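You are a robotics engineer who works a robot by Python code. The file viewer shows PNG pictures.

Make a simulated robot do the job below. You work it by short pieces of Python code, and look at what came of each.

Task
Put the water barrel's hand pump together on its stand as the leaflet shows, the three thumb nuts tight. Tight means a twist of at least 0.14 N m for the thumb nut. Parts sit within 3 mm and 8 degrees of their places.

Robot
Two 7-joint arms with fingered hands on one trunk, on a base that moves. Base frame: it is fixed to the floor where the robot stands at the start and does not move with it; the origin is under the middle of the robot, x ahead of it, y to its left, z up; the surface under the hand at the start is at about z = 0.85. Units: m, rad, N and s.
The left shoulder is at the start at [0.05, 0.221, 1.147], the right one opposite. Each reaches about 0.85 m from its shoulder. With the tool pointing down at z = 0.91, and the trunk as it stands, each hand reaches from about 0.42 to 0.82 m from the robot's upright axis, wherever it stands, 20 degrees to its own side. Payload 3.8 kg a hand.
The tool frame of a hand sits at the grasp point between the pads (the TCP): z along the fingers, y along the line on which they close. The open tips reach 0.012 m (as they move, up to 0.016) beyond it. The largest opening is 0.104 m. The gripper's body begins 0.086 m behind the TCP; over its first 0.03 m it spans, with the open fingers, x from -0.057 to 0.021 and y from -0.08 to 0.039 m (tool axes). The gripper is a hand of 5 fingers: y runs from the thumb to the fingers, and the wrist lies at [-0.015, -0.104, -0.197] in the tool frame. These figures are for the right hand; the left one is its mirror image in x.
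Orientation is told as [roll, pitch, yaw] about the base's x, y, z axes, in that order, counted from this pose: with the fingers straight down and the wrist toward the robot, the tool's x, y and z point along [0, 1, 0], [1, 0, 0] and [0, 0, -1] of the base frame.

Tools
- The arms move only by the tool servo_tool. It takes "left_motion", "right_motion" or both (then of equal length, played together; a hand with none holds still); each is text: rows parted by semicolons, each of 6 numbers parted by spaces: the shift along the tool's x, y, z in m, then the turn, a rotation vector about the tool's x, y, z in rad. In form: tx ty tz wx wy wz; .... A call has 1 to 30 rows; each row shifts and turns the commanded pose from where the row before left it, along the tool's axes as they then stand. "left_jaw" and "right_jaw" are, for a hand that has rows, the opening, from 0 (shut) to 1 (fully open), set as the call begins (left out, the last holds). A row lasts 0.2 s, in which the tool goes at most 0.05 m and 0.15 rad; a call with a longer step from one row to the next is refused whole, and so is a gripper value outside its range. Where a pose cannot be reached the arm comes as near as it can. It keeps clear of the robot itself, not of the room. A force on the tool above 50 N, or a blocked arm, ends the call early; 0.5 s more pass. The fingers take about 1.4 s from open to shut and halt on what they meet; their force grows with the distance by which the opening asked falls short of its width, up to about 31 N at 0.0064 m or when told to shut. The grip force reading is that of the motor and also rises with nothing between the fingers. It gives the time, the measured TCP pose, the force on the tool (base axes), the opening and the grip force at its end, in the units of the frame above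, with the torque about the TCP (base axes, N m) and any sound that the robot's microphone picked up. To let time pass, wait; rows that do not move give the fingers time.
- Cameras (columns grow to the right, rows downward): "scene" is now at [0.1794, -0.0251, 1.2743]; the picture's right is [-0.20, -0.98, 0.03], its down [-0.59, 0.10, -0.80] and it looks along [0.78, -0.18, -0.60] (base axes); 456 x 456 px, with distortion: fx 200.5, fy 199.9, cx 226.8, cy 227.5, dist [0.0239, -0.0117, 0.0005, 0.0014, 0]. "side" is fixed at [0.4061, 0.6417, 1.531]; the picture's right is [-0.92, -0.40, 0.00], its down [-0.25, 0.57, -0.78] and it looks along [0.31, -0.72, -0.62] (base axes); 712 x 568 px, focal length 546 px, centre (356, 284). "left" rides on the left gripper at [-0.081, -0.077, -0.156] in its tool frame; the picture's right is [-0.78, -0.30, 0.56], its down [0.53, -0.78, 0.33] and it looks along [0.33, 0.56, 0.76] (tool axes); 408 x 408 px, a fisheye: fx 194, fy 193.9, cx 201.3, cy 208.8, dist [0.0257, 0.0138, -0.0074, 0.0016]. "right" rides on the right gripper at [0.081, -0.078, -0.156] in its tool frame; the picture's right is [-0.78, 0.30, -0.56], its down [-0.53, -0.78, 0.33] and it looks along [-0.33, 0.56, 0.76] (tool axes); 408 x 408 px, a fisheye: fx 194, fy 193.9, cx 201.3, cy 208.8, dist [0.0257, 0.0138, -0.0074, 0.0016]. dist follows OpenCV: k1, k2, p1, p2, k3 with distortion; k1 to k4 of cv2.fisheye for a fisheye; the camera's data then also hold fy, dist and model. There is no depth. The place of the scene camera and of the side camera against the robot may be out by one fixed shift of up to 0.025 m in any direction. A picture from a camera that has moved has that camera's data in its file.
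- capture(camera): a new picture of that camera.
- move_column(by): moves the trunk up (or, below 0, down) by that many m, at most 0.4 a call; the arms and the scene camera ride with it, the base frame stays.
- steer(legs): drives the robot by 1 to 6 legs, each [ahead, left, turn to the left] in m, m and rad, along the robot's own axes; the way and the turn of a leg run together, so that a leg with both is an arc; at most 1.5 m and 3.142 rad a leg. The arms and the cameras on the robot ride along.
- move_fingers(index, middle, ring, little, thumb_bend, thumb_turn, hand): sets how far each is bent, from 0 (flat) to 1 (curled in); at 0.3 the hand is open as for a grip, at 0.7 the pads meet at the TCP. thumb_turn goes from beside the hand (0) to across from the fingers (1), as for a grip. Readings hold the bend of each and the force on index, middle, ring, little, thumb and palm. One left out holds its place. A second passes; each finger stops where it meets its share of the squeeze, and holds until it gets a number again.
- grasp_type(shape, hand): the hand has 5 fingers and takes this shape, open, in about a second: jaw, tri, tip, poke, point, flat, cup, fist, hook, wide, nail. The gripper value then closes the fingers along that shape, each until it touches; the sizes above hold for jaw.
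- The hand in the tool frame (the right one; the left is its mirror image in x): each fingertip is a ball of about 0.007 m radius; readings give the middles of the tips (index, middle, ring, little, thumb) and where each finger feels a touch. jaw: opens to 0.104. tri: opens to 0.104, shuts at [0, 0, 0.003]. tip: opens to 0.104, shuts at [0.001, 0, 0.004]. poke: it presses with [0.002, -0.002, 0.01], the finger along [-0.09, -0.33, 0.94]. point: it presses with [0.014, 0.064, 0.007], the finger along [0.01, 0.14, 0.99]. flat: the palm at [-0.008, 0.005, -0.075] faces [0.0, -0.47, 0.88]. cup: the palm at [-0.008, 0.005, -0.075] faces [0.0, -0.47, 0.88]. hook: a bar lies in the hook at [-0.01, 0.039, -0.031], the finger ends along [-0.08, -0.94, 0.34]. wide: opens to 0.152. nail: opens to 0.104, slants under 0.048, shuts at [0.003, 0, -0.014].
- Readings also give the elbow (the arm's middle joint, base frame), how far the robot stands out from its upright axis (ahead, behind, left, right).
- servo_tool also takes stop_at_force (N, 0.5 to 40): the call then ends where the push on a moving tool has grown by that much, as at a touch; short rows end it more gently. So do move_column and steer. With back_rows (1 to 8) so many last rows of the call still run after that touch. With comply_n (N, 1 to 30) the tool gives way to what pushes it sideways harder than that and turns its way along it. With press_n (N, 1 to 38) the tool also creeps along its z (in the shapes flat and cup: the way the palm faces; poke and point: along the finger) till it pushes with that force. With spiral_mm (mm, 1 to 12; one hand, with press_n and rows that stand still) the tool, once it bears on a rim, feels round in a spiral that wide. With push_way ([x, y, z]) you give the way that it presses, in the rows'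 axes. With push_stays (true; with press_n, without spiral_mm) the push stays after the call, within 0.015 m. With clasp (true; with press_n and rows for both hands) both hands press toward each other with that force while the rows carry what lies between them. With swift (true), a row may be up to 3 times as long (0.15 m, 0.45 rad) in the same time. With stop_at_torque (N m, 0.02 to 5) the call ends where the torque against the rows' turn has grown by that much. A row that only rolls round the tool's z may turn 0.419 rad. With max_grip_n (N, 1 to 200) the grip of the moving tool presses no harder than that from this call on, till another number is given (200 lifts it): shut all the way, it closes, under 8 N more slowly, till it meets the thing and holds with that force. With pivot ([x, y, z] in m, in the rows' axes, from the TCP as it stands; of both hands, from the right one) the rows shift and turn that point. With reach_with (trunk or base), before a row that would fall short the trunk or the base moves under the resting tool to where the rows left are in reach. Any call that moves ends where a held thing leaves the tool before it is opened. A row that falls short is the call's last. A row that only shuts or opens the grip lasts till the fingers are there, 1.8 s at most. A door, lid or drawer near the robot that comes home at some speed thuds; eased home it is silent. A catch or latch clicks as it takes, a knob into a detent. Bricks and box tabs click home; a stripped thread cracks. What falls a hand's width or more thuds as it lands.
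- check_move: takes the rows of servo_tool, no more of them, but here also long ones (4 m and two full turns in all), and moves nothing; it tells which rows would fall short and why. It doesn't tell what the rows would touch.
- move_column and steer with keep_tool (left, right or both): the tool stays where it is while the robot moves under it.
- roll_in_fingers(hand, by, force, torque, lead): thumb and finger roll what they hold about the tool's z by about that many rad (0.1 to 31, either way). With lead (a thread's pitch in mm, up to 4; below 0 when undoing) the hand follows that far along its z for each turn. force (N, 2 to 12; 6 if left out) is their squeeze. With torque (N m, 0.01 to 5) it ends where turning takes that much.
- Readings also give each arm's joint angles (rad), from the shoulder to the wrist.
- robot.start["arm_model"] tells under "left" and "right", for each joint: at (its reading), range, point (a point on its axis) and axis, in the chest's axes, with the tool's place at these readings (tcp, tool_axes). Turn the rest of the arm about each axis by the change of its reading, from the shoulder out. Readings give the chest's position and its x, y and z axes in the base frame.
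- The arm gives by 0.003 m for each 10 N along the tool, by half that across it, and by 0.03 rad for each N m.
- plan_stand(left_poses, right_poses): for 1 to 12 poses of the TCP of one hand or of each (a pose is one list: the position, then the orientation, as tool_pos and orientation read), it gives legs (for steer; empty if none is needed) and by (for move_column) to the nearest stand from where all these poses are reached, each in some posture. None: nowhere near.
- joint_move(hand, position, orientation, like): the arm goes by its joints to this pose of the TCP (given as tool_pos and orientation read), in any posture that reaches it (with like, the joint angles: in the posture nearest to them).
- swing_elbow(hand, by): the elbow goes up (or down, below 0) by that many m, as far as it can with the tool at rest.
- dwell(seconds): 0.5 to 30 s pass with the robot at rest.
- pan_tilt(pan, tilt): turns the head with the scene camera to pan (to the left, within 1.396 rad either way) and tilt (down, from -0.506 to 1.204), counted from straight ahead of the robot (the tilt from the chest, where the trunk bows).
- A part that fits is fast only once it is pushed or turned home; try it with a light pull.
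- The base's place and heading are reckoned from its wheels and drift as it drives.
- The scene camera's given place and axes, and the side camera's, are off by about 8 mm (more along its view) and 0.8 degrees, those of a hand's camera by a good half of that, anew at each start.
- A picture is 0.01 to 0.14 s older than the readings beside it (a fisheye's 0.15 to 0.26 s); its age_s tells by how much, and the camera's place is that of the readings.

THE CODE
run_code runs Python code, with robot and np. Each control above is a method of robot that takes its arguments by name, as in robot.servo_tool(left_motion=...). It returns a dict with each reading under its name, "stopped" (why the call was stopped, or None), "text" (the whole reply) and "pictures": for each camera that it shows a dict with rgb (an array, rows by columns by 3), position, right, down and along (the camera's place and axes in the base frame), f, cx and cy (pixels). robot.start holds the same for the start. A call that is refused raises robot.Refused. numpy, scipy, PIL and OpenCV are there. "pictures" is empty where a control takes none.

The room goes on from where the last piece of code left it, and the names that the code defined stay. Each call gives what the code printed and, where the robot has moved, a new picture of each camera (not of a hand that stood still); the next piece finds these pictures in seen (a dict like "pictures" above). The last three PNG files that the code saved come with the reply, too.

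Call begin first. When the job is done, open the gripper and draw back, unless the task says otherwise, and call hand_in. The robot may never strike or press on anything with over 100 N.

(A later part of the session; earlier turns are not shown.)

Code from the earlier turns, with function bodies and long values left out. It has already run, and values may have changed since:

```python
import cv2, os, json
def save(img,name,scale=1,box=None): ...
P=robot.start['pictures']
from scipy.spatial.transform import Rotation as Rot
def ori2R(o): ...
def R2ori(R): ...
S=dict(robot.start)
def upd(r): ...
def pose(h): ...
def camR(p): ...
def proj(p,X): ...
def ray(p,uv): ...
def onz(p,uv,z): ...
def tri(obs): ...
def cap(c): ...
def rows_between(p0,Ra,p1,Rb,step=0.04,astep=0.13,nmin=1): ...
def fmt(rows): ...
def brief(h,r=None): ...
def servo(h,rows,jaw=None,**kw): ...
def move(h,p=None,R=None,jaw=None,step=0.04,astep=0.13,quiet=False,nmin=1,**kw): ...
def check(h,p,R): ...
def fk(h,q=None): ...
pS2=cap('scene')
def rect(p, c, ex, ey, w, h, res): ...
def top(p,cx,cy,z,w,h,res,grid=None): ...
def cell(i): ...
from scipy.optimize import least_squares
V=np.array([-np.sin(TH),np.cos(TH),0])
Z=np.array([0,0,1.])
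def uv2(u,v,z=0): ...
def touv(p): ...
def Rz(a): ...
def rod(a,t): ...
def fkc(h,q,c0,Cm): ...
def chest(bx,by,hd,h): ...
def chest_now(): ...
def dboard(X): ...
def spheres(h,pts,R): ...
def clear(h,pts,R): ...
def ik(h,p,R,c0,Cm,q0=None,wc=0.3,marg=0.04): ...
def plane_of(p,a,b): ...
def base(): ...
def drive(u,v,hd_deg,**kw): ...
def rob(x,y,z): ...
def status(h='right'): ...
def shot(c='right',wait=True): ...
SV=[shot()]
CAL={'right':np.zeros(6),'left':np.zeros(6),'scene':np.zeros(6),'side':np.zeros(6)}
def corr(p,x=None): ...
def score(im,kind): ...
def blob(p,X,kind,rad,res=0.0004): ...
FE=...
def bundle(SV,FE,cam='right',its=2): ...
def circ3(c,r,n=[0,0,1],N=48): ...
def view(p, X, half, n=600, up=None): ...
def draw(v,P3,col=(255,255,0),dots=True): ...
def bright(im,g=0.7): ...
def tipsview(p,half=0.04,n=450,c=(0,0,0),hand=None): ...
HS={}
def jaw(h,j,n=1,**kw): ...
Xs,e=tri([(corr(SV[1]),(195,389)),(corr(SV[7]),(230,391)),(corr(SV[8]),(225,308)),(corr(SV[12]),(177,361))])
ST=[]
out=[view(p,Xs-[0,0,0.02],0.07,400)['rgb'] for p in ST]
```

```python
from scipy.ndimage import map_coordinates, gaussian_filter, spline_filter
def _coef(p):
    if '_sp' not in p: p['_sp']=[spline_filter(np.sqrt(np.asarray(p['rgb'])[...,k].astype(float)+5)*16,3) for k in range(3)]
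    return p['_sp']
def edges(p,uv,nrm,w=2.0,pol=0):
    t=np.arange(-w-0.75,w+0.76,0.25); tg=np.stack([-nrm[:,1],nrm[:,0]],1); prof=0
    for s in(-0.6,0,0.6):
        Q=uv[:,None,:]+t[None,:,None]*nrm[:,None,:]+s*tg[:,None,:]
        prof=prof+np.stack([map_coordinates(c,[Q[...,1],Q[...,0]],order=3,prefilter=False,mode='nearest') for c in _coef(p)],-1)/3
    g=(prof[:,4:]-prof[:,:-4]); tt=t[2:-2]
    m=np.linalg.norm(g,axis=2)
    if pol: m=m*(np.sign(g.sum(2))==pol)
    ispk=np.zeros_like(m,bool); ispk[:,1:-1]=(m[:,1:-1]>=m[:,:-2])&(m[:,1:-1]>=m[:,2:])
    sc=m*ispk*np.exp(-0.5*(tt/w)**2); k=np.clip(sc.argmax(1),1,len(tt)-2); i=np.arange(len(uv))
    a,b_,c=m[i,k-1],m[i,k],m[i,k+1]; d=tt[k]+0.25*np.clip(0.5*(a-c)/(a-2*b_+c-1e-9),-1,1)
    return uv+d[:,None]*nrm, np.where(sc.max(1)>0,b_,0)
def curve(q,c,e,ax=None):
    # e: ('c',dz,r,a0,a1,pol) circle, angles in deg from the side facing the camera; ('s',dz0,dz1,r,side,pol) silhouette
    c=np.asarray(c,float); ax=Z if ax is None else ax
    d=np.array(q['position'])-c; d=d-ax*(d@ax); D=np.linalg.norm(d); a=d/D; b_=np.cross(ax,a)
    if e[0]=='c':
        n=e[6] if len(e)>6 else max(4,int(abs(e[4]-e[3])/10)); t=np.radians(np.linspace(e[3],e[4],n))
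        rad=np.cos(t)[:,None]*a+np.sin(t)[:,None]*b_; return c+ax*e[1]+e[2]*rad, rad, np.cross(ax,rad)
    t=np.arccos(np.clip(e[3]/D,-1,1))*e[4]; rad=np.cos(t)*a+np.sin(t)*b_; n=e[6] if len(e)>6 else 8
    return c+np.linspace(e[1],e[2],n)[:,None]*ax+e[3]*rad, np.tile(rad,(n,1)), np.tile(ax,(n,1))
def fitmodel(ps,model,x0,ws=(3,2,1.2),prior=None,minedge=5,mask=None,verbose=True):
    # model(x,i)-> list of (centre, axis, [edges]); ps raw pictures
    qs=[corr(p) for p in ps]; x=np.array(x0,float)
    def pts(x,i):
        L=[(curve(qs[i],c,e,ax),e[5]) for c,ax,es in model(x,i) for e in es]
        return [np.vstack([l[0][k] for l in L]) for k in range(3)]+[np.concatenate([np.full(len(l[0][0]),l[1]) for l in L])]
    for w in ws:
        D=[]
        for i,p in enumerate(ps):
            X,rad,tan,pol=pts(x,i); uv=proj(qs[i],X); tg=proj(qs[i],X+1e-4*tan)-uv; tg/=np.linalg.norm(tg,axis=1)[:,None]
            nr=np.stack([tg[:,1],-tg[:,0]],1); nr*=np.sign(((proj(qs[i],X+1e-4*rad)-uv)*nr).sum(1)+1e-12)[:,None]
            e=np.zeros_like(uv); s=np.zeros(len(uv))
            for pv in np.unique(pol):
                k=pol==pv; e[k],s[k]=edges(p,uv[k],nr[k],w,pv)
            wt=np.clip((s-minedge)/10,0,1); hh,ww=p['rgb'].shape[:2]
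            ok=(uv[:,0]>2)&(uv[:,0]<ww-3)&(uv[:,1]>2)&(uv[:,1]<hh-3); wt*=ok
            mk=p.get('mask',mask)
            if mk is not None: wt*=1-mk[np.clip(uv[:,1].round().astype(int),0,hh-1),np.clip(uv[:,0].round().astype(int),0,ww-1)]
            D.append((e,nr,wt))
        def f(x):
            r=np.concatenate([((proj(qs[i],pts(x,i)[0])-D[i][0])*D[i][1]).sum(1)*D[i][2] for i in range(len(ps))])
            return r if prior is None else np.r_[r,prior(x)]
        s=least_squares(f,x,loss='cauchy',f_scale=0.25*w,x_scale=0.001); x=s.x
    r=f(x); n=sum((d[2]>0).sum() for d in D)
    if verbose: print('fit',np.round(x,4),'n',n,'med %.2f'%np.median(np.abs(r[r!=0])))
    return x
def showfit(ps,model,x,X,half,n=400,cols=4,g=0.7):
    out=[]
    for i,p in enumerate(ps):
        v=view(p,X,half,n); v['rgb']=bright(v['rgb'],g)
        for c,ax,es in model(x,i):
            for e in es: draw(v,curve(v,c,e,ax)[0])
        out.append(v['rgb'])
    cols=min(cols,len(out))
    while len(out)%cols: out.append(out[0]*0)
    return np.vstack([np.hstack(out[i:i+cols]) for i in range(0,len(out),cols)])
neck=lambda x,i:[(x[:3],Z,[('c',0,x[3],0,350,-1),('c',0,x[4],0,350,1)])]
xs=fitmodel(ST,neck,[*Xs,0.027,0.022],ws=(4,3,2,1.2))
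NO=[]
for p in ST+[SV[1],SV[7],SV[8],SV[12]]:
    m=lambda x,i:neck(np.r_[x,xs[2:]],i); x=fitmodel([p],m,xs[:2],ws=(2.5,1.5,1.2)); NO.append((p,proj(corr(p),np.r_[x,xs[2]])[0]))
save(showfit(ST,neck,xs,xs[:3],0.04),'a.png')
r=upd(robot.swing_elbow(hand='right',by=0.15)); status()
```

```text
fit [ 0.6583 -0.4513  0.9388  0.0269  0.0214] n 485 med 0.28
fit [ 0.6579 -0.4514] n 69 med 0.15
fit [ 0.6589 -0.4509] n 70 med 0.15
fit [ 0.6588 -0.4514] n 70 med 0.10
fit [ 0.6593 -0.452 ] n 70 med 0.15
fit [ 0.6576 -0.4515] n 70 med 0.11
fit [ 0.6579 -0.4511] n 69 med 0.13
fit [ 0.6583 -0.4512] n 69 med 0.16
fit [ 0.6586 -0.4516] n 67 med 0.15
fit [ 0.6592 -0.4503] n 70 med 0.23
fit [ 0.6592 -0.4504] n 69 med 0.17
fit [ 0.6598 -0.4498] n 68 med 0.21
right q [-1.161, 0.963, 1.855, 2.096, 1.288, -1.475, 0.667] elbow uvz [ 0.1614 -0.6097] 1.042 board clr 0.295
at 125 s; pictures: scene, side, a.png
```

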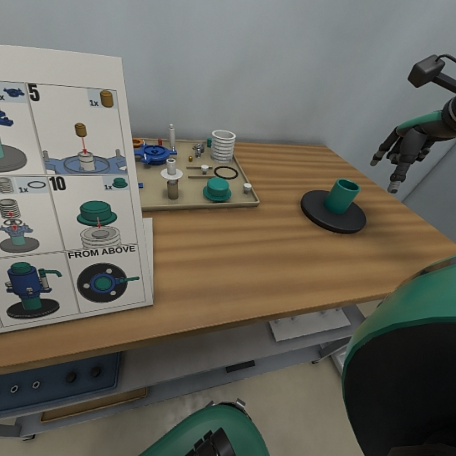

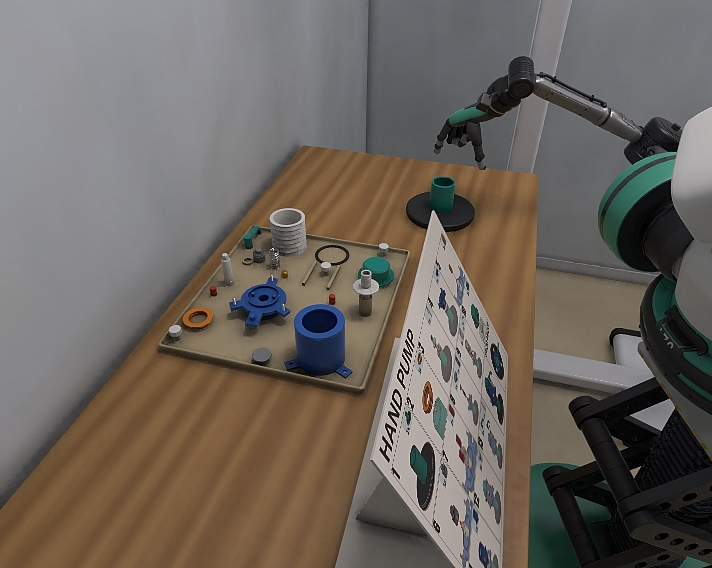

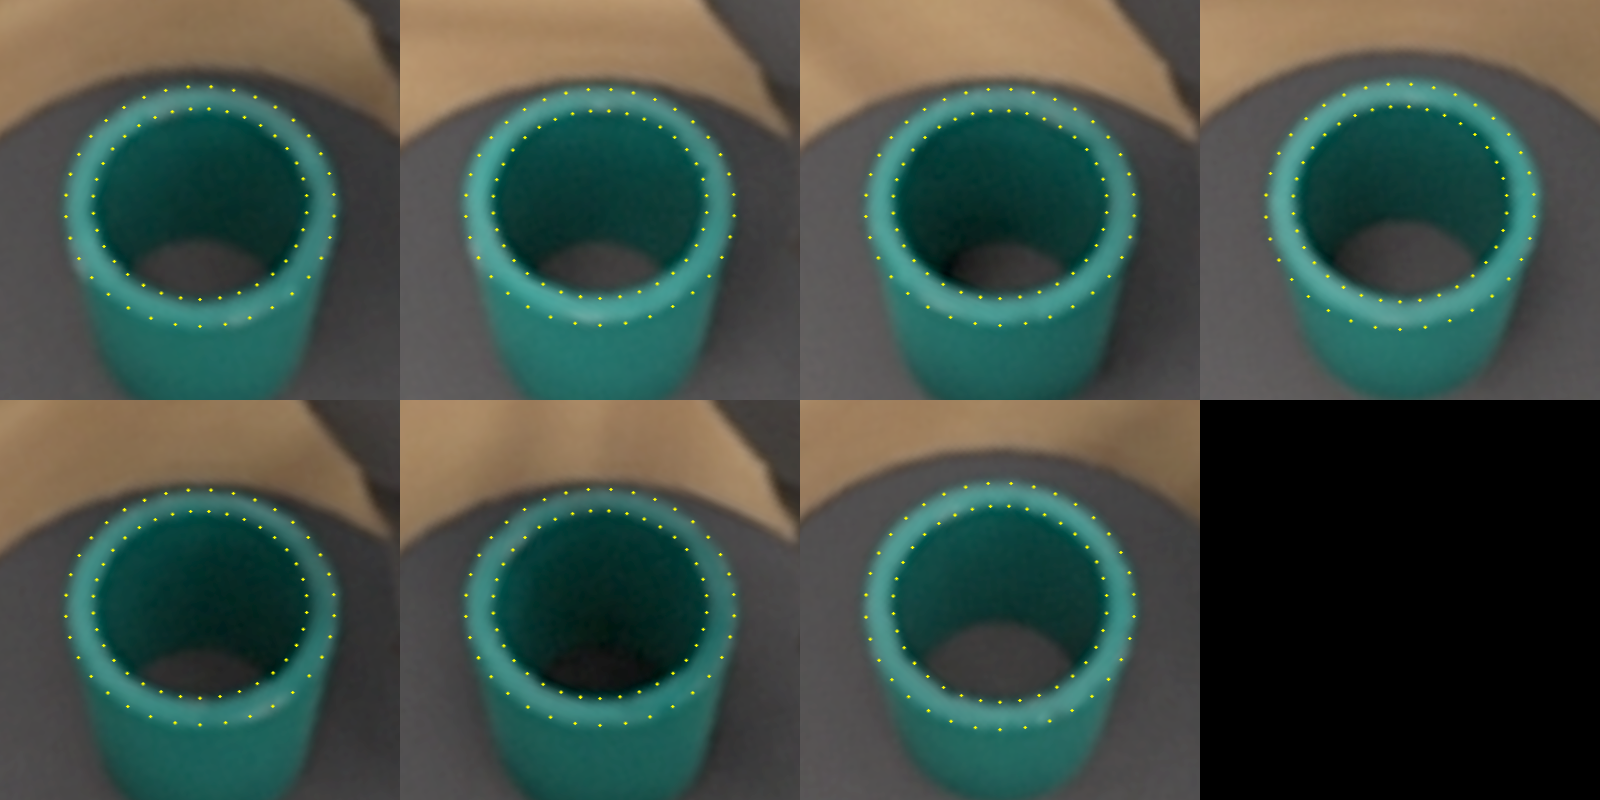

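```python
OBS=[]
for i,p in enumerate(SV):
    for k,(X,kind,rad) in FE.items():
        uv=blob(corr(p),X,kind,rad)
        if uv is not None and not (k=='disc' and i in(0,11)): OBS.append((p,k,uv))
for p,uv in NO: OBS.append((p,'neck',uv))
PT={k:np.array(v[0]) for k,v in FE.items()}; PT['neck']=xs[:3].copy()
def bundle2(OBS,PT,zt={},cam='right',st=0.0004,sr=0.001,spx=0.15,extra=None):
    ps=[]; 
    for p,k,uv in OBS:
        if not any(p is q for q in ps): ps.append(p)
    idx=[[p is q for q in ps].index(True) for p,k,uv in OBS]; ks=list(PT); n0=6+3*len(ks)
    def f(x):
        cs=[corr(p,x[:6]+x[n0+6*i:n0+6*i+6]*np.r_[[st]*3,[sr]*3]) for i,p in enumerate(ps)]
        r=np.concatenate([proj(cs[i],x[6+3*ks.index(k):9+3*ks.index(k)])[0]-uv for i,(p,k,uv) in zip(idx,OBS)])/spx
        return np.r_[r,x[n0:],x[:3]/0.004,x[3:6]/0.006,[(x[8+3*ks.index(k)]-z)/0.0005 for k,z in zt.items()],[] if extra is None else extra(x[:6])]
    s=least_squares(f,np.r_[CAL[cam],np.concatenate([PT[k] for k in ks]),np.zeros(6*len(ps))],loss='soft_l1',f_scale=2,x_scale=np.r_[np.full(n0,0.001),np.ones(6*len(ps))],max_nfev=15)
    cov=np.linalg.inv(s.jac.T@s.jac); print('cal',s.x[:6],'sd',np.sqrt(np.diag(cov))[:6],'px rms',np.sqrt(np.mean(s.fun[:2*len(OBS)]**2))*spx,'pose rms',s.x[n0:].reshape(-1,6).std(0))
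    for j,k in enumerate(ks): print(k,s.x[6+3*j:9+3*j])
    return s.x[:6],{k:s.x[6+3*j:9+3*j] for j,k in enumerate(ks)}
c1,PT1=bundle2(OBS,PT)
# touch the rim with index and thumb tips on opposite sides
R=ori2R([0,0,0.5]); move('right',xs[:3]+[0,0,0.035],R); jaw('right',(0.0485-0.014)/0.104,2); print(S['right_fingertips'],S['right_width'])
move('right',xs[:3]+[0,0,0.02],R)
r=servo('right',[[0,0,0.002,0,0,0]]*8,stop_at_force=2); print(r['text'])
```

```text
cal [ 0.0037  0.004   0.0033 -0.0034  0.     -0.0001] sd [0.0007 0.0006 0.0007 0.0015 0.0012 0.0009] px rms 0.10301330119388617 pose rms [0.5057 0.8127 1.0191 0.8775 0.4861 0.4089]
red1 [0.9614 0.0194 0.8711]
red2 [ 0.7464 -0.0516  0.8725]
gold [ 0.8658 -0.083   0.8651]
oring [ 0.8126 -0.1883  0.8594]
gasket [0.9423 0.0922 0.8681]
disc [0.7899 0.1265 0.8675]
neck [ 0.6587 -0.4511  0.9369]
right t=129 pos [0.6596, -0.4505, 0.9739] ori [0.0, -0.003, 0.5] F [0.5, 0.6, 0.4] T [0.0, 0.03, 0.01] w 0.0946 grip 0.0
[[0.0001, 0.0241, 0.0043], [-0.0094, -0.004, -0.0475], [-0.0252, -0.0068, -0.055], [-0.0367, -0.0076, -0.0604], [0.0005, -0.0249, 0.0029]] 0.0335
right t=132 pos [0.6576, -0.453, 0.9588] ori [-0.002, -0.003, 0.5] F [-0.6, 0.1, -0.5] T [0.02, -0.01, -0.01] w 0.0335 grip 0.0
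time_s: 133.9
left_tool_pos: [-0.0138, 0.5024, 0.9378]
left_orientation: [0.004, 0.002, 1.293]
left_force: [0.2, 0.1, -0.4]
left_torque: [0.0, 0.01, 0.02]
left_width: 0.1037
left_finger_force: 0.0
left_shape: jaw
left_bend: [0.3, 0.3, 0.3, 0.3, 0.3, 0.97]
left_finger forces: [0.1, 0.0, 0.0, 0.0, 0.0, 0.1]
left_fingertips: [[-0.0066, 0.0571, 0.0023], [0.0115, 0.0592, 0.0037], [0.0277, 0.0608, -0.0004], [0.0429, 0.0573, -0.0192], [0.0004, -0.0594, 0.002]]
left_joint angles: [2.018, 2.56, -1.346, 2.229, 1.367, -1.349, 0.44]
left_elbow: [-0.2398, 0.1585, 1.0181]
right_tool_pos: [0.6591, -0.4532, 0.9475]
right_orientation: [-0.002, -0.003, 0.5]
right_force: [-0.1, -0.1, 1.3]
right_torque: [0.01, -0.03, 0.05]
right_width: 0.0336
right_finger_force: 0.1
right_shape: tip
right_bend: [0.56, 0.93, 0.95, 0.96, 0.57, 1.0]
right_finger forces: [0.7, 0.0, 0.0, 0.0, 0.0, 0.1]
right_fingertips: [[0.0001, 0.0241, 0.0043], [-0.0094, -0.004, -0.0475], [-0.0252, -0.0068, -0.055], [-0.0367, -0.0076, -0.0604], [0.0005, -0.0249, 0.0029]]
right_touch: [[0.0026, 0.0261, 0.0115], -, -, -, -]
right_joint angles: [-0.759, 1.026, 1.534, 1.927, 1.576, -1.447, -0.192]
right_elbow: [0.2883, -0.5702, 0.9868]
right joints allow a turn about the tool's z of: [1.571, -1.396]
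trunk travel left (down, up): [-0.144, 0.312]
robot x, y, heading: [0.0788, -0.1301, 0.495]
stands out: [0.404, 0.346, 0.68, 0.624]
chest position: [0.1169, -0.1087, 1.0658]
chest axes: [[0.8506, 0.4613, -0.2522], [-0.4768, 0.879, -0.0001], [0.2216, 0.1204, 0.9677]]
head pan, tilt: [-0.599, 0.548]
stopped in row 8 (right hand): the force on the tool changed by as much as was asked; the commanded pose now lies on the row's line, as far along as the tool got
at 134 s; pictures: scene, right, side
```

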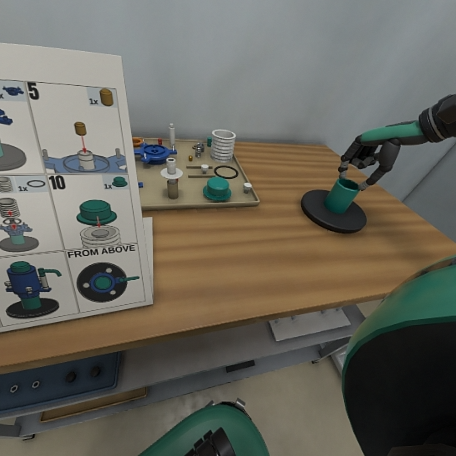

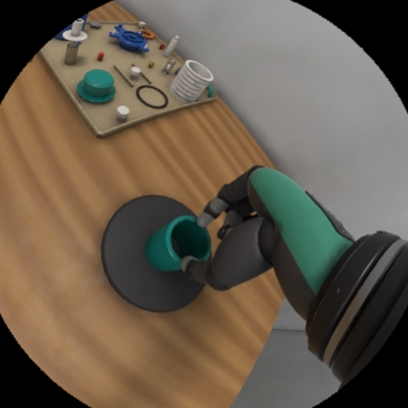

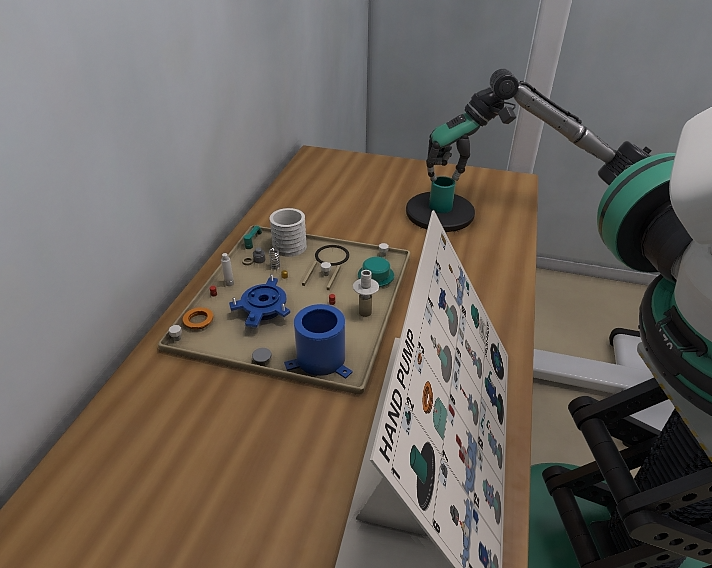

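```python
c1,PT=bundle2(OBS,PT1,zt={'neck':0.936}); CAL['right']=c1
servo('right',[[0,0,-0.01,0,0,0]]*3)
def fine(h,p,R,tol=0.0005,n=4,quiet=False,**kw):
    R=np.asarray(R,float)
    if R.shape==(3,): R=ori2R(R)
    for i in range(n):
        p0,Ra=pose(h); e=np.asarray(p)-p0; a=np.linalg.norm(Rot.from_matrix(Ra.T@R).as_rotvec())
        if i and np.linalg.norm(e)<tol and a<0.007: break
        rows=rows_between(p0,Ra,p,R,0.02,0.1)
        if i and a<0.007: rows=[np.r_[r_[:3],0,0,0] for r_ in rows]
        r=servo(h,rows,**kw)
        if r['stopped']: print('STOP',r['stopped']); break
    if not quiet: print('fine n=%d err mm'%i,np.round((pose(h)[0]-p)*1000,1),'rot',np.round(Rot.from_matrix(pose(h)[1]@R.T).as_rotvec(),3))
p0=pose('right')[0]; print(p0)
for d in ([0.001,0,0],[0.001,0,0],[0.001,0,0],[-0.001,0,0],[-0.001,0,0],[-0.001,0,0],[0,0.001,0],[0,0.001,0],[0,-0.001,0],[0,-0.001,0],[0,0,-0.001],[0,0,0.001]):
    servo('right',[np.r_[d,0,0,0]]); p1,R1=pose('right'); print(d,np.round(R1.T@(p1-p0)*1000,1),S['right_orientation'],S['time_s'])
out=[tipsview(HS[k],0.03,400) for k in [('tri',0.12),('tip',0.12),('nail',0.12),('nail',0.3)]]
save(np.hstack(out),'a.png')
```

```text
cal [ 0.0034  0.0043  0.0036 -0.003   0.0001  0.    ] sd [0.0005 0.0004 0.0005 0.0014 0.0012 0.0009] px rms 0.10317407152742829 pose rms [0.5104 0.8168 0.9898 0.9011 0.4894 0.4142]
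red1 [0.9613 0.0194 0.8708]
red2 [ 0.7464 -0.0516  0.8721]
gold [ 0.8657 -0.083   0.8647]
oring [ 0.8126 -0.1882  0.859 ]
gasket [0.9422 0.0922 0.8678]
disc [0.7899 0.1264 0.8672]
neck [ 0.6587 -0.4511  0.9361]
[ 0.6589 -0.4524  0.9776]
[0.001, 0, 0] [ 1.3  1.5 -1.5] [0.0, -0.002, 0.499] 135.3
[0.001, 0, 0] [ 2.   1.2 -0.7] [0.0, -0.002, 0.499] 135.7
[0.001, 0, 0] [ 1.8  1.2 -0.7] [0.0, -0.002, 0.499] 136.0
[-0.001, 0, 0] [ 1.8  1.2 -0.7] [0.0, -0.002, 0.499] 136.3
[-0.001, 0, 0] [ 0.7 -0.5  0.3] [0.0, 0.0, 0.499] 136.8
[-0.001, 0, 0] [ 0.8 -0.2  0.4] [0.0, 0.0, 0.499] 137.2
[0, 0.001, 0] [ 0.9 -0.2  0.4] [0.0, 0.0, 0.499] 137.5
[0, 0.001, 0] [0.3 2.4 0.6] [0.0, 0.0, 0.499] 138.3
[0, -0.001, 0] [-0.8  0.2 -0. ] [0.001, -0.003, 0.497] 138.8
[0, -0.001, 0] [-0.5 -0.1 -0.7] [-0.002, 0.0, 0.498] 139.3
[0, 0, -0.001] [-0.7  1.  -1.4] [-0.002, 0.001, 0.498] 139.8
[0, 0, 0.001] [-0.5 -0.6 -0.9] [-0.002, 0.001, 0.498] 140.3
at 140 s; pictures: scene, right, side, a.png
```

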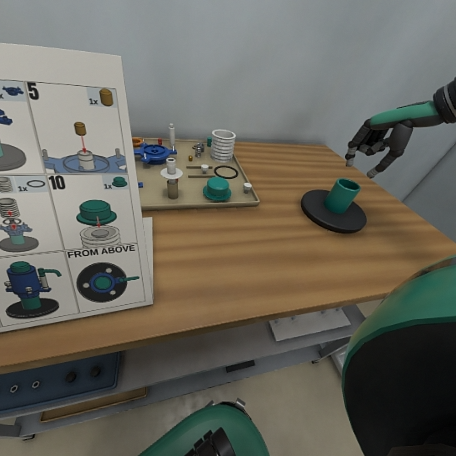

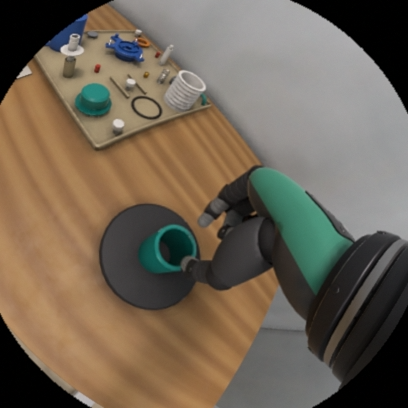

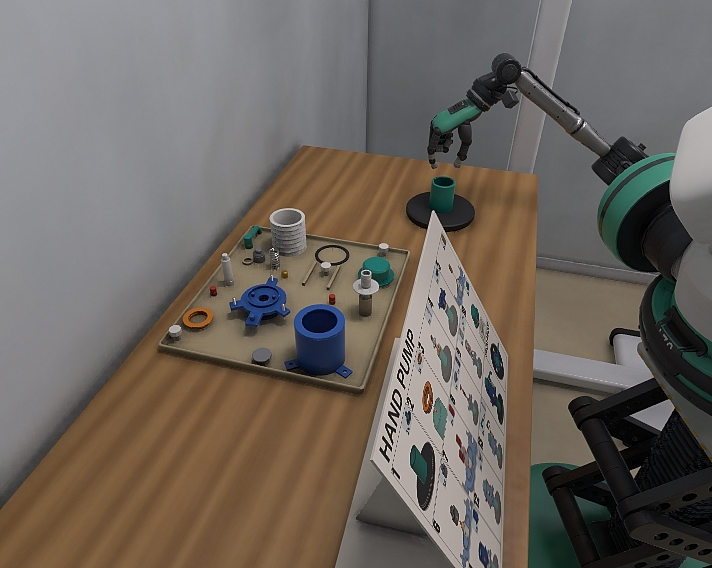

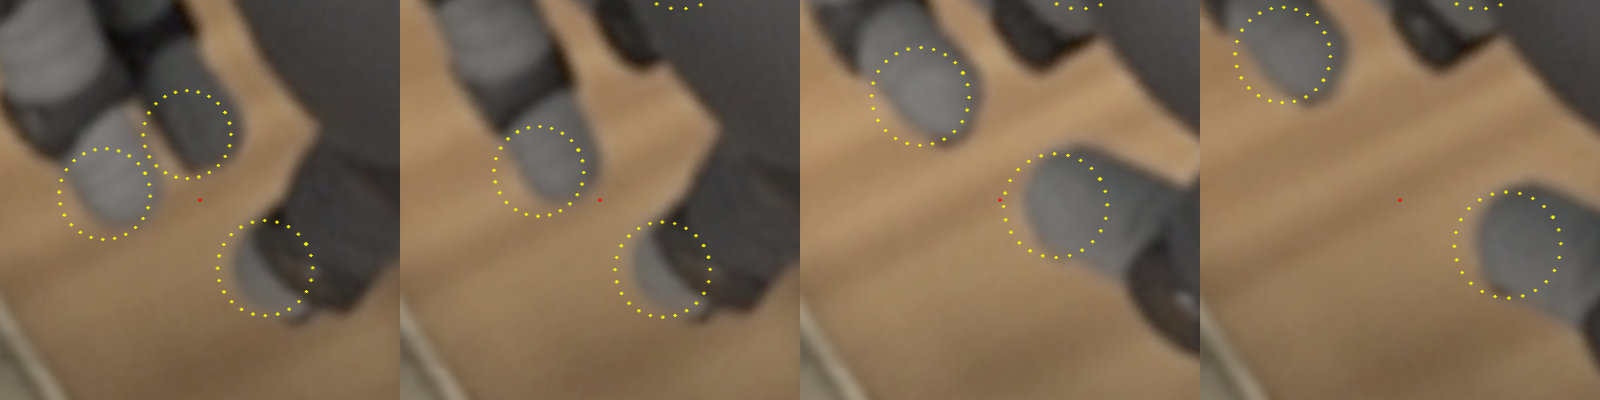

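```python
allp=SV+ST+[HS['tip',0.12],HS['nail',0.3]]
E=[]
for p in allp:
    o=p['R'].T@(p['position']-p['tcp']); Rm=p['R'].T@camR(p); E.append(np.r_[o,Rot.from_matrix(Rm).as_rotvec()])
E=np.array(E); print(np.round((E-E[:-1].mean(0))*1000,1)); print(E[:-1].mean(0),E[:-1].std(0))
```

```text
[[-0.2 -0.1  0.1 -0.8  1.3  1.8]
 [ 1.1 -1.2 -1.5 -2.7 -4.1  1.3]
 [ 0.4 -0.6  0.8 -1.2 -0.5 -1. ]
 [ 0.7  1.1  0.   3.8 -0.1  0.4]
 [ 1.2  0.4 -0.9  3.3  2.5 -0.4]
 [-1.3 -1.3  0.3  0.5  1.2 -0.4]
 [ 0.2  1.   1.1 -1.7  0.2  2.2]
 [ 0.6  0.2  0.4 -0.1 -0.2  0.9]
 [-1.1 -1.2  0.2 -1.5  0.8 -1.8]
 [-0.1  0.7 -1.6  3.9  2.3 -0.7]
 [-0.9  0.4  0.3 -0.  -1.  -0.9]
 [ 1.3  1.9  1.2 -0.3 -2.8  0.9]
 [-0.1 -0.5  0.7 -1.1 -2.7 -0.1]
 [-0.3  0.2 -0.3 -2.  -1.5  1. ]
 [ 0.1  0.3  1.1  0.9  0.4 -1.5]
 [ 0.  -0.3  0.3  2.7  1.4 -1.3]
 [-0.6  0.6 -1.5 -0.5 -0.1  0. ]
 [-1.  -1.2  0.4 -4.   1.1  0.2]
 [ 0.2  0.4 -0.8 -0.9  0.   0.8]
 [ 0.9  1.3  0.4  0.1  1.2  0.3]
 [-1.3 -2.2 -1.   1.7  0.4 -1.8]
 [-1.3 -2.2 -1.   1.7  0.4 -1.8]]
[ 0.0813 -0.0782 -0.156  -0.6736  0.6722  2.5066] [0.0008 0.001  0.0009 0.002  0.0016 0.0011]
at 140 s; pictures: none, as the robot has not moved
```

```python
MO={'right':np.array([0.0811,-0.0781,-0.156]),'left':np.array([-0.0811,-0.077,-0.156])}
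MR={'right':Rot.from_rotvec(E[:-1].mean(0)[3:]).as_matrix()}
def campose(p,h='right'):
    u_,s_,vt=np.linalg.svd(camR(p)); R=u_@vt@MR[h].T; return np.array(p['position'])-R@MO[h],R
def shot(c='right',wait=True):
    if wait: upd(robot.dwell(seconds=0.5))
    p=dict(cap(c)); p['cam']=c; p['base']=base()
    if c in MR:
        p['tcp'],p['R']=campose(p,c); p['tips']=np.array(S[c+'_fingertips']); p['tcp_read']=pose(c)[0]
    return p
for p in SV+ST+list(HS.values()): p['tcp'],p['R']=campose(p)
out=[tipsview(HS[k],0.03,400) for k in [('tri',0.12),('tip',0.12),('nail',0.12),('nail',0.3)]]
save(np.hstack(out),'a.png')
NECK=PT['neck'].copy(); neck1=lambda x,i:neck(np.r_[x,0.936,0.0269,0.0214],i)
jaw('right',1.0); p=shot(); p0=p['tcp']; cum=np.zeros(3)
n0=fitmodel([p],neck1,NECK[:2],verbose=False)
for d in ([0.001,0,0],[0.001,0,0],[0.001,0,0],[-0.001,0,0],[-0.001,0,0],[-0.001,0,0],[0,0.001,0],[0,0.001,0],[0,-0.001,0],[0,-0.001,0],[0,0,-0.001],[0,0,0.001]):
    servo('right',[np.r_[d,0,0,0]]); cum+=d; p=shot(); n1=fitmodel([p],neck1,NECK[:2],verbose=False)
    print('cmd',cum*1000,'cam',np.round(p['R'].T@(p['tcp']-p0)*1000,1),'read',np.round(p['R'].T@(p['tcp_read']-p0)*1000,1),'neck',np.round(p['R'].T@np.r_[n1-NECK[:2],0]*1000,1)[:2])
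```

```text
cmd [1. 0. 0.] cam [0.8 1.3 0.1] read [-0.6  1.  -1. ] neck [-0.   0.3]
cmd [2. 0. 0.] cam [ 1.9  0.2 -0.5] read [ 2.  -0.   0.8] neck [-0.5 -0.3]
cmd [3. 0. 0.] cam [3.6 1.4 0. ] read [ 2.9  1.6 -0.2] neck [-0.4  0.4]
cmd [2. 0. 0.] cam [2.4 0.6 0.6] read [2.9 0.6 1.8] neck [-0.2  0.2]
cmd [1. 0. 0.] cam [ 1.6  0.7 -1.1] read [ 1.6 -1.3  0.5] neck [-0.5  1.2]
cmd [0. 0. 0.] cam [ 1.  -0.2 -1.4] read [ 1.2 -0.7 -0.5] neck [-0.2  0.6]
cmd [0. 1. 0.] cam [ 0.1  0.5 -1. ] read [ 1.4  0.8 -1.5] neck [-0.4  0.3]
cmd [0. 2. 0.] cam [ 1.4  1.3 -2.2] read [-0.2  2.1 -2.1] neck [ 0.3 -0.2]
cmd [0. 1. 0.] cam [ 0.3 -0.6 -0.4] read [0.3 0.9 0.5] neck [-1.  -1.6]
cmd [0. 0. 0.] cam [ 0.7 -0.5  0.1] read [ 1.   0.4 -0.5] neck [ 0.4 -0.4]
cmd [ 0.  0. -1.] cam [ 0.3 -0.2 -0.8] read [-0.1  0.8 -1.2] neck [ 0.2 -0.2]
cmd [0. 0. 0.] cam [ 1.1  0.5 -0.9] read [ 0.6  0.3 -0.3] neck [0.6 1. ]
at 169 s; pictures: scene, right, side, a.png
```

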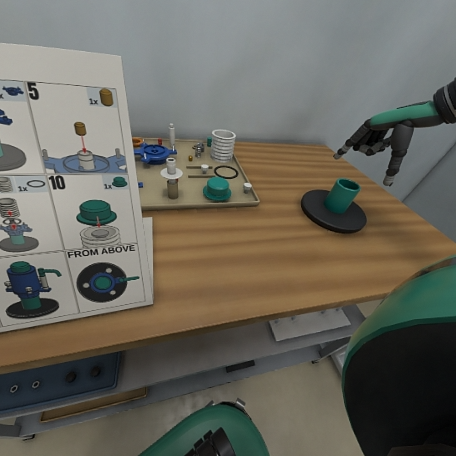

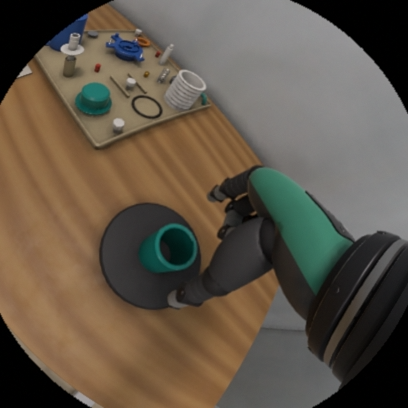

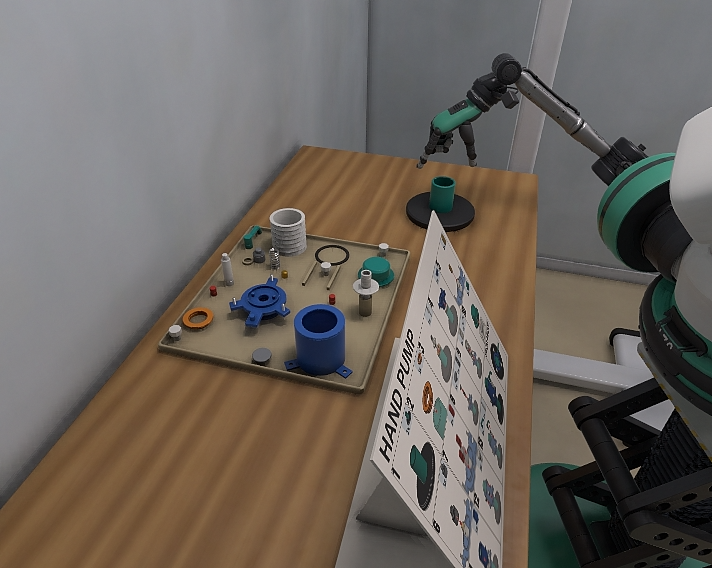

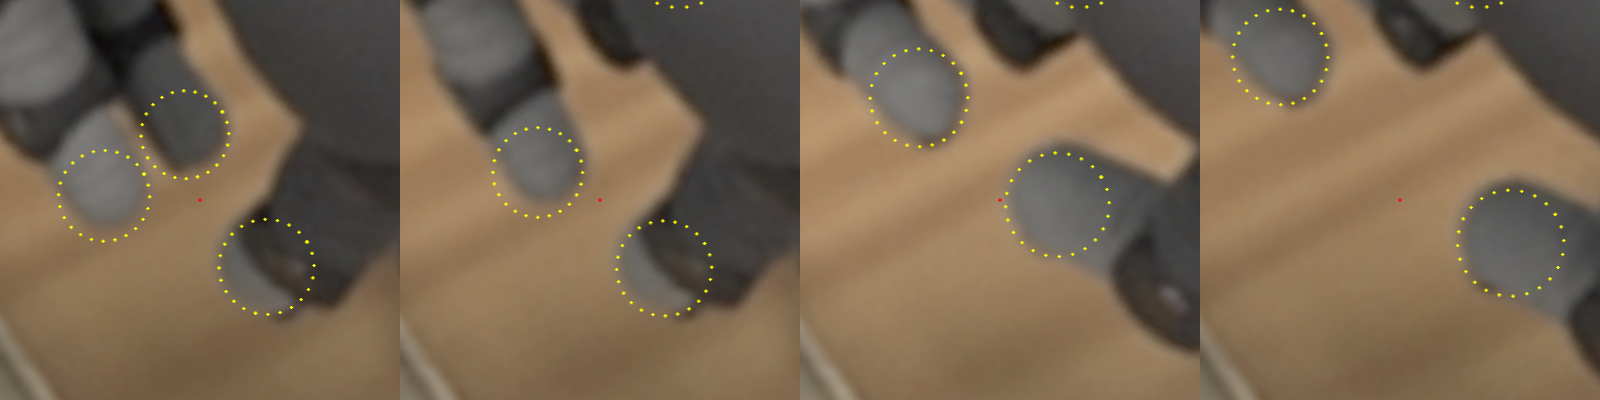

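```python
EST={}
def est_reset(h):
    p,R=pose(h); EST[h]=dict(p=p,R=R,P=0.0006**2,Q=0.002**2,last=p.copy(),lastc=None)
def est_meas(h,p,R):
    e=EST[h]; d=p-e['p']
    if np.linalg.norm(d)>0.004: e['P']=0.01**2
    K=e['P']/(e['P']+0.0006**2); e['p']=e['p']+K*d; e['P']*=1-K
    dr=Rot.from_matrix(R@e['R'].T).as_rotvec()
    if np.linalg.norm(dr)>0.012: e['Q']=0.05**2
    K=e['Q']/(e['Q']+0.0015**2); e['R']=Rot.from_rotvec(K*dr).as_matrix()@e['R']; e['Q']*=1-K
def est_read(h):
    p,R=pose(h)
    if np.linalg.norm(p-EST[h]['last'])>0.00045 or np.linalg.norm(p-EST[h]['p'])>0.004: est_meas(h,p,R)
    EST[h]['last']=p
def est(h='right'): return EST[h]['p'].copy(),EST[h]['R'].copy()
def servo(h,rows,jaw=None,**kw):
    a={h+'_motion':fmt(rows)}
    if jaw is not None: a[h+'_jaw']=float(jaw)
    r=robot.servo_tool(**a,**kw); upd(r); e=EST[h]; dist=ang=0
    for w in rows:
        w=np.asarray(w,float); e['p']=e['p']+e['R']@w[:3]; e['R']=e['R']@Rot.from_rotvec(w[3:]).as_matrix(); dist+=np.linalg.norm(w[:3]); ang+=np.linalg.norm(w[3:])
    if dist+ang>0:
        e['P']+=0.00015**2+(0.01*dist)**2+(0.002*ang)**2; e['Q']+=0.0007**2+(0.04*dist)**2+(0.02*ang)**2
    if r['stopped'] or any(k in kw for k in('press_n','comply_n','pivot','reach_with')): est_reset(h)
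    else: est_read(h)
    extra=[l for l in r['text'].split('\n') if ':' not in l or l.split(':')[0] not in KNOWN]
    if extra: print('   >>',' | '.join(extra))
    return r
KNOWN={l.split(':')[0] for l in robot.start['text'].split('\n')}|{"right joints allow a turn about the tool's z of","left joints allow a turn about the tool's z of",'right_touch','left_touch'}
def other(r):
    upd(r); est_reset('right'); est_reset('left')
    extra=[l for l in r['text'].split('\n') if ':' not in l or l.split(':')[0] not in KNOWN]
    if extra: print('   >>',' | '.join(extra))
    return r
def brief(h='right',r=None):
    p,R=est(h)
    print('%s t=%.0f pos %s ori %s F %s T %s w %.4f grip %.1f ff %s'%(h,S['time_s'],p,np.round(R2ori(R),3),S[h+'_force'],S[h+'_torque'],S[h+'_width'],S[h+'_finger_force'],S[h+'_finger forces']))
def toR(R):
    R=np.asarray(R,float)
    if R.shape==(): R=np.array([0,0,float(R)])
    return ori2R(R) if R.shape==(3,) else R
def move(h,p=None,R=None,jaw=None,step=0.04,astep=0.13,quiet=False,nmin=1,**kw):
    p0,Ra=est(h); p=p0 if p is None else np.asarray(p,float); R=Ra if R is None else toR(R)
    rows=rows_between(p0,Ra,p,R,step,astep,nmin)
    for i in range(0,len(rows),30):
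        r=servo(h,rows[i:i+30],jaw,**kw)
        if r['stopped']: break
    if not quiet or r['stopped']: brief(h,r)
    return r
def check(h,p,R):
    p0,Ra=est(h); rows=rows_between(p0,Ra,p,toR(R))
    if len(rows)>30: rows=rows_between(p0,Ra,p,toR(R),0.1,0.3)
    return robot.check_move(**{h+'_motion':fmt(rows)})['text'].split('\n')[0]
def shot(c='right',wait=True):
    if wait: upd(robot.dwell(seconds=0.5))
    p=dict(cap(c)); p['cam']=c; p['base']=base()
    if c in MR:
        t,R=campose(p,c); e=EST[c]; est_read(c)
        if e['lastc'] is None or np.linalg.norm(t-e['lastc'])>0.00045: est_meas(c,t,R)
        e['lastc']=t; t,R=est(c); p['tcp'],p['R']=t,R; p['position']=t+R@MO[c]; Rc=R@MR[c]; p['right'],p['down'],p['along']=Rc.T
        p['tips']=np.array(S[c+'_fingertips'])
    return p
def status(h='right'):
    pts,R=fkc(h,S[h+'_joint angles'],*chest_now())
    print(h,'q',S[h+'_joint angles'],'elbow uv',np.round(touv(pts[3]),3),'z',round(pts[3][2],3),'board clr %.3f'%clear(h,pts,R).min())
est_reset('right'); est_reset('left')
P['left']['cam']='left'; P['right']['cam']='right'
pl2=shot('left')
save(np.hstack([top(P['left'],0.05,0,0.22,0.9,0.9,0.002,0.1),top(corr(P['right']),0.05,0,0.22,0.9,0.9,0.002,0.1),top(pl2,0.15,0.05,0.22,0.9,0.9,0.002,0.1)]),'a.png')
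save(np.hstack([cv2.resize(P['left']['rgb'][280:408,270:400],None,fx=5,fy=5,interpolation=cv2.INTER_CUBIC),cv2.resize(P['right']['rgb'][250:378,0:130],None,fx=5,fy=5,interpolation=cv2.INTER_CUBIC)]),'b.png')
```

```text
at 172 s; pictures: scene, side, a.png, b.png
```

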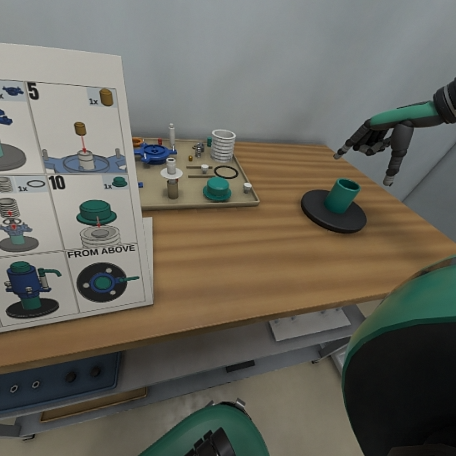

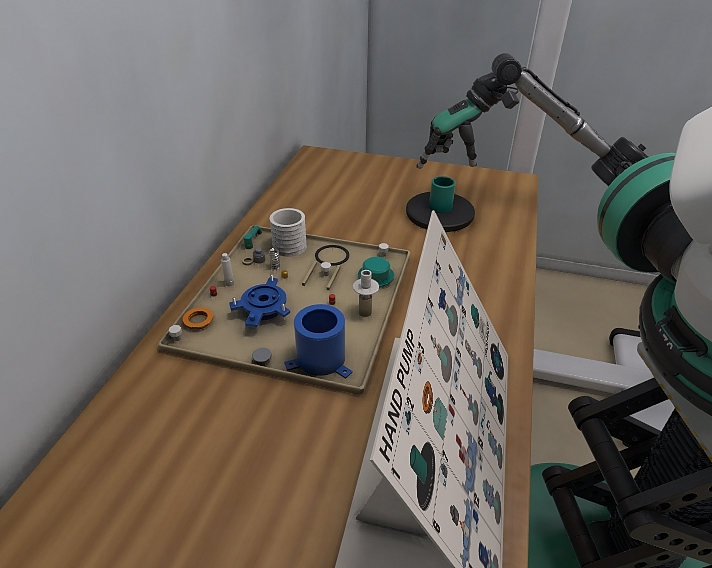

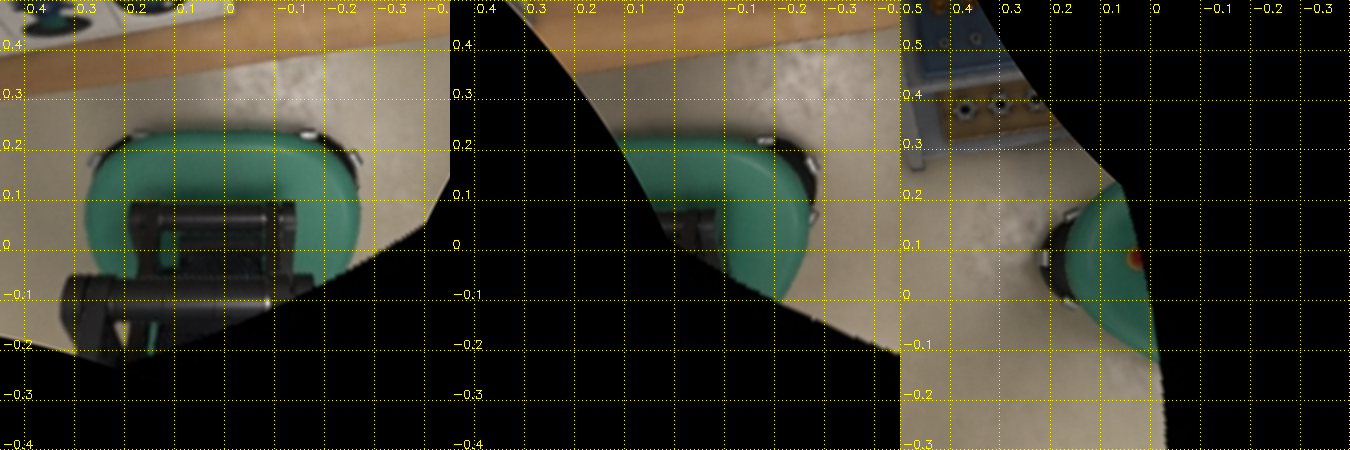

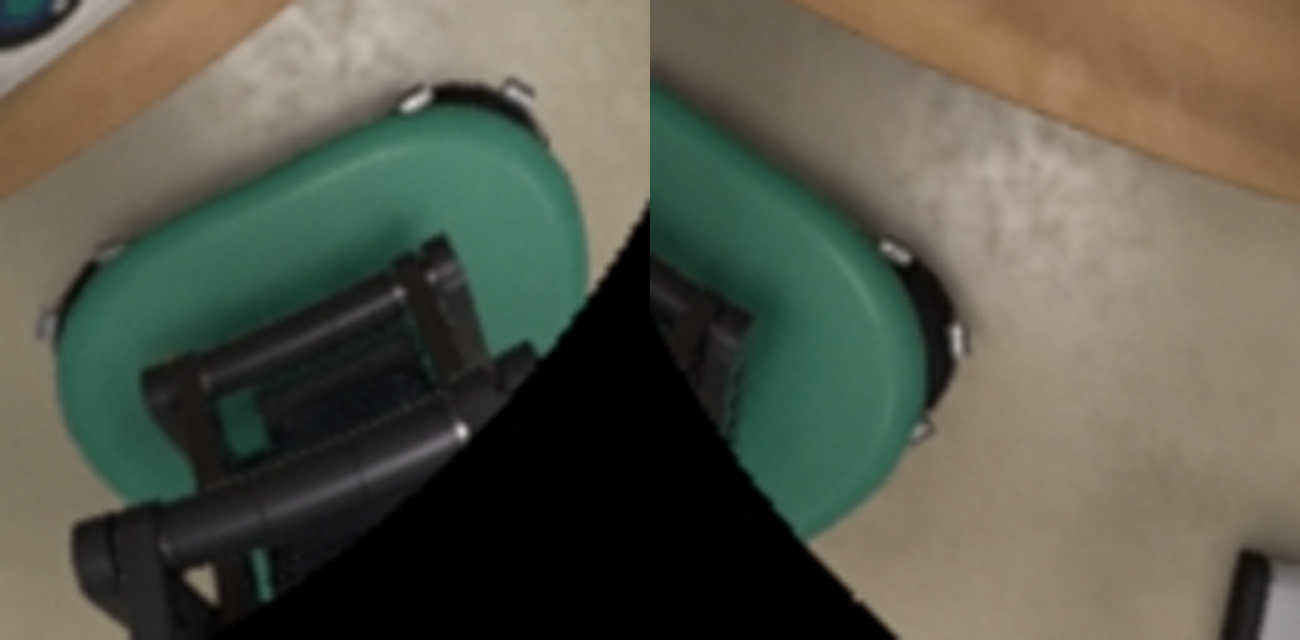

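```python
ps_=shot('scene'); save(np.hstack([cv2.resize(bright(pl2['rgb'][100:330,280:408]),None,fx=4,fy=4,interpolation=cv2.INTER_CUBIC),cv2.resize(bright(ps_['rgb'][226:456,100:400]),None,fx=4,fy=4,interpolation=cv2.INTER_CUBIC)]),'a.png')
# vertical plane u=const rectifications: edges at that u line up in both pictures
def vert(p,u,res=0.002):
    im=rect(p,uv2(u,0.0,0.45),-V,-Z,1.0,1.0,res).copy()
    for z in np.arange(0,0.95,0.1):
        v=int(round((0.45-z)/res+249.5)); im[min(v,499),::4]=(255,255,0); cv2.putText(im,'%.1f'%z,(2,v-2),0,0.4,(255,255,0),1)
    return bright(im)
save(np.vstack([np.hstack([vert(p,u) for p in (pl2,ps_,pS2)]) for u in (0.385,0.41)]),'b.png')
```

```text
at 175 s; pictures: scene, side, a.png, b.png
```

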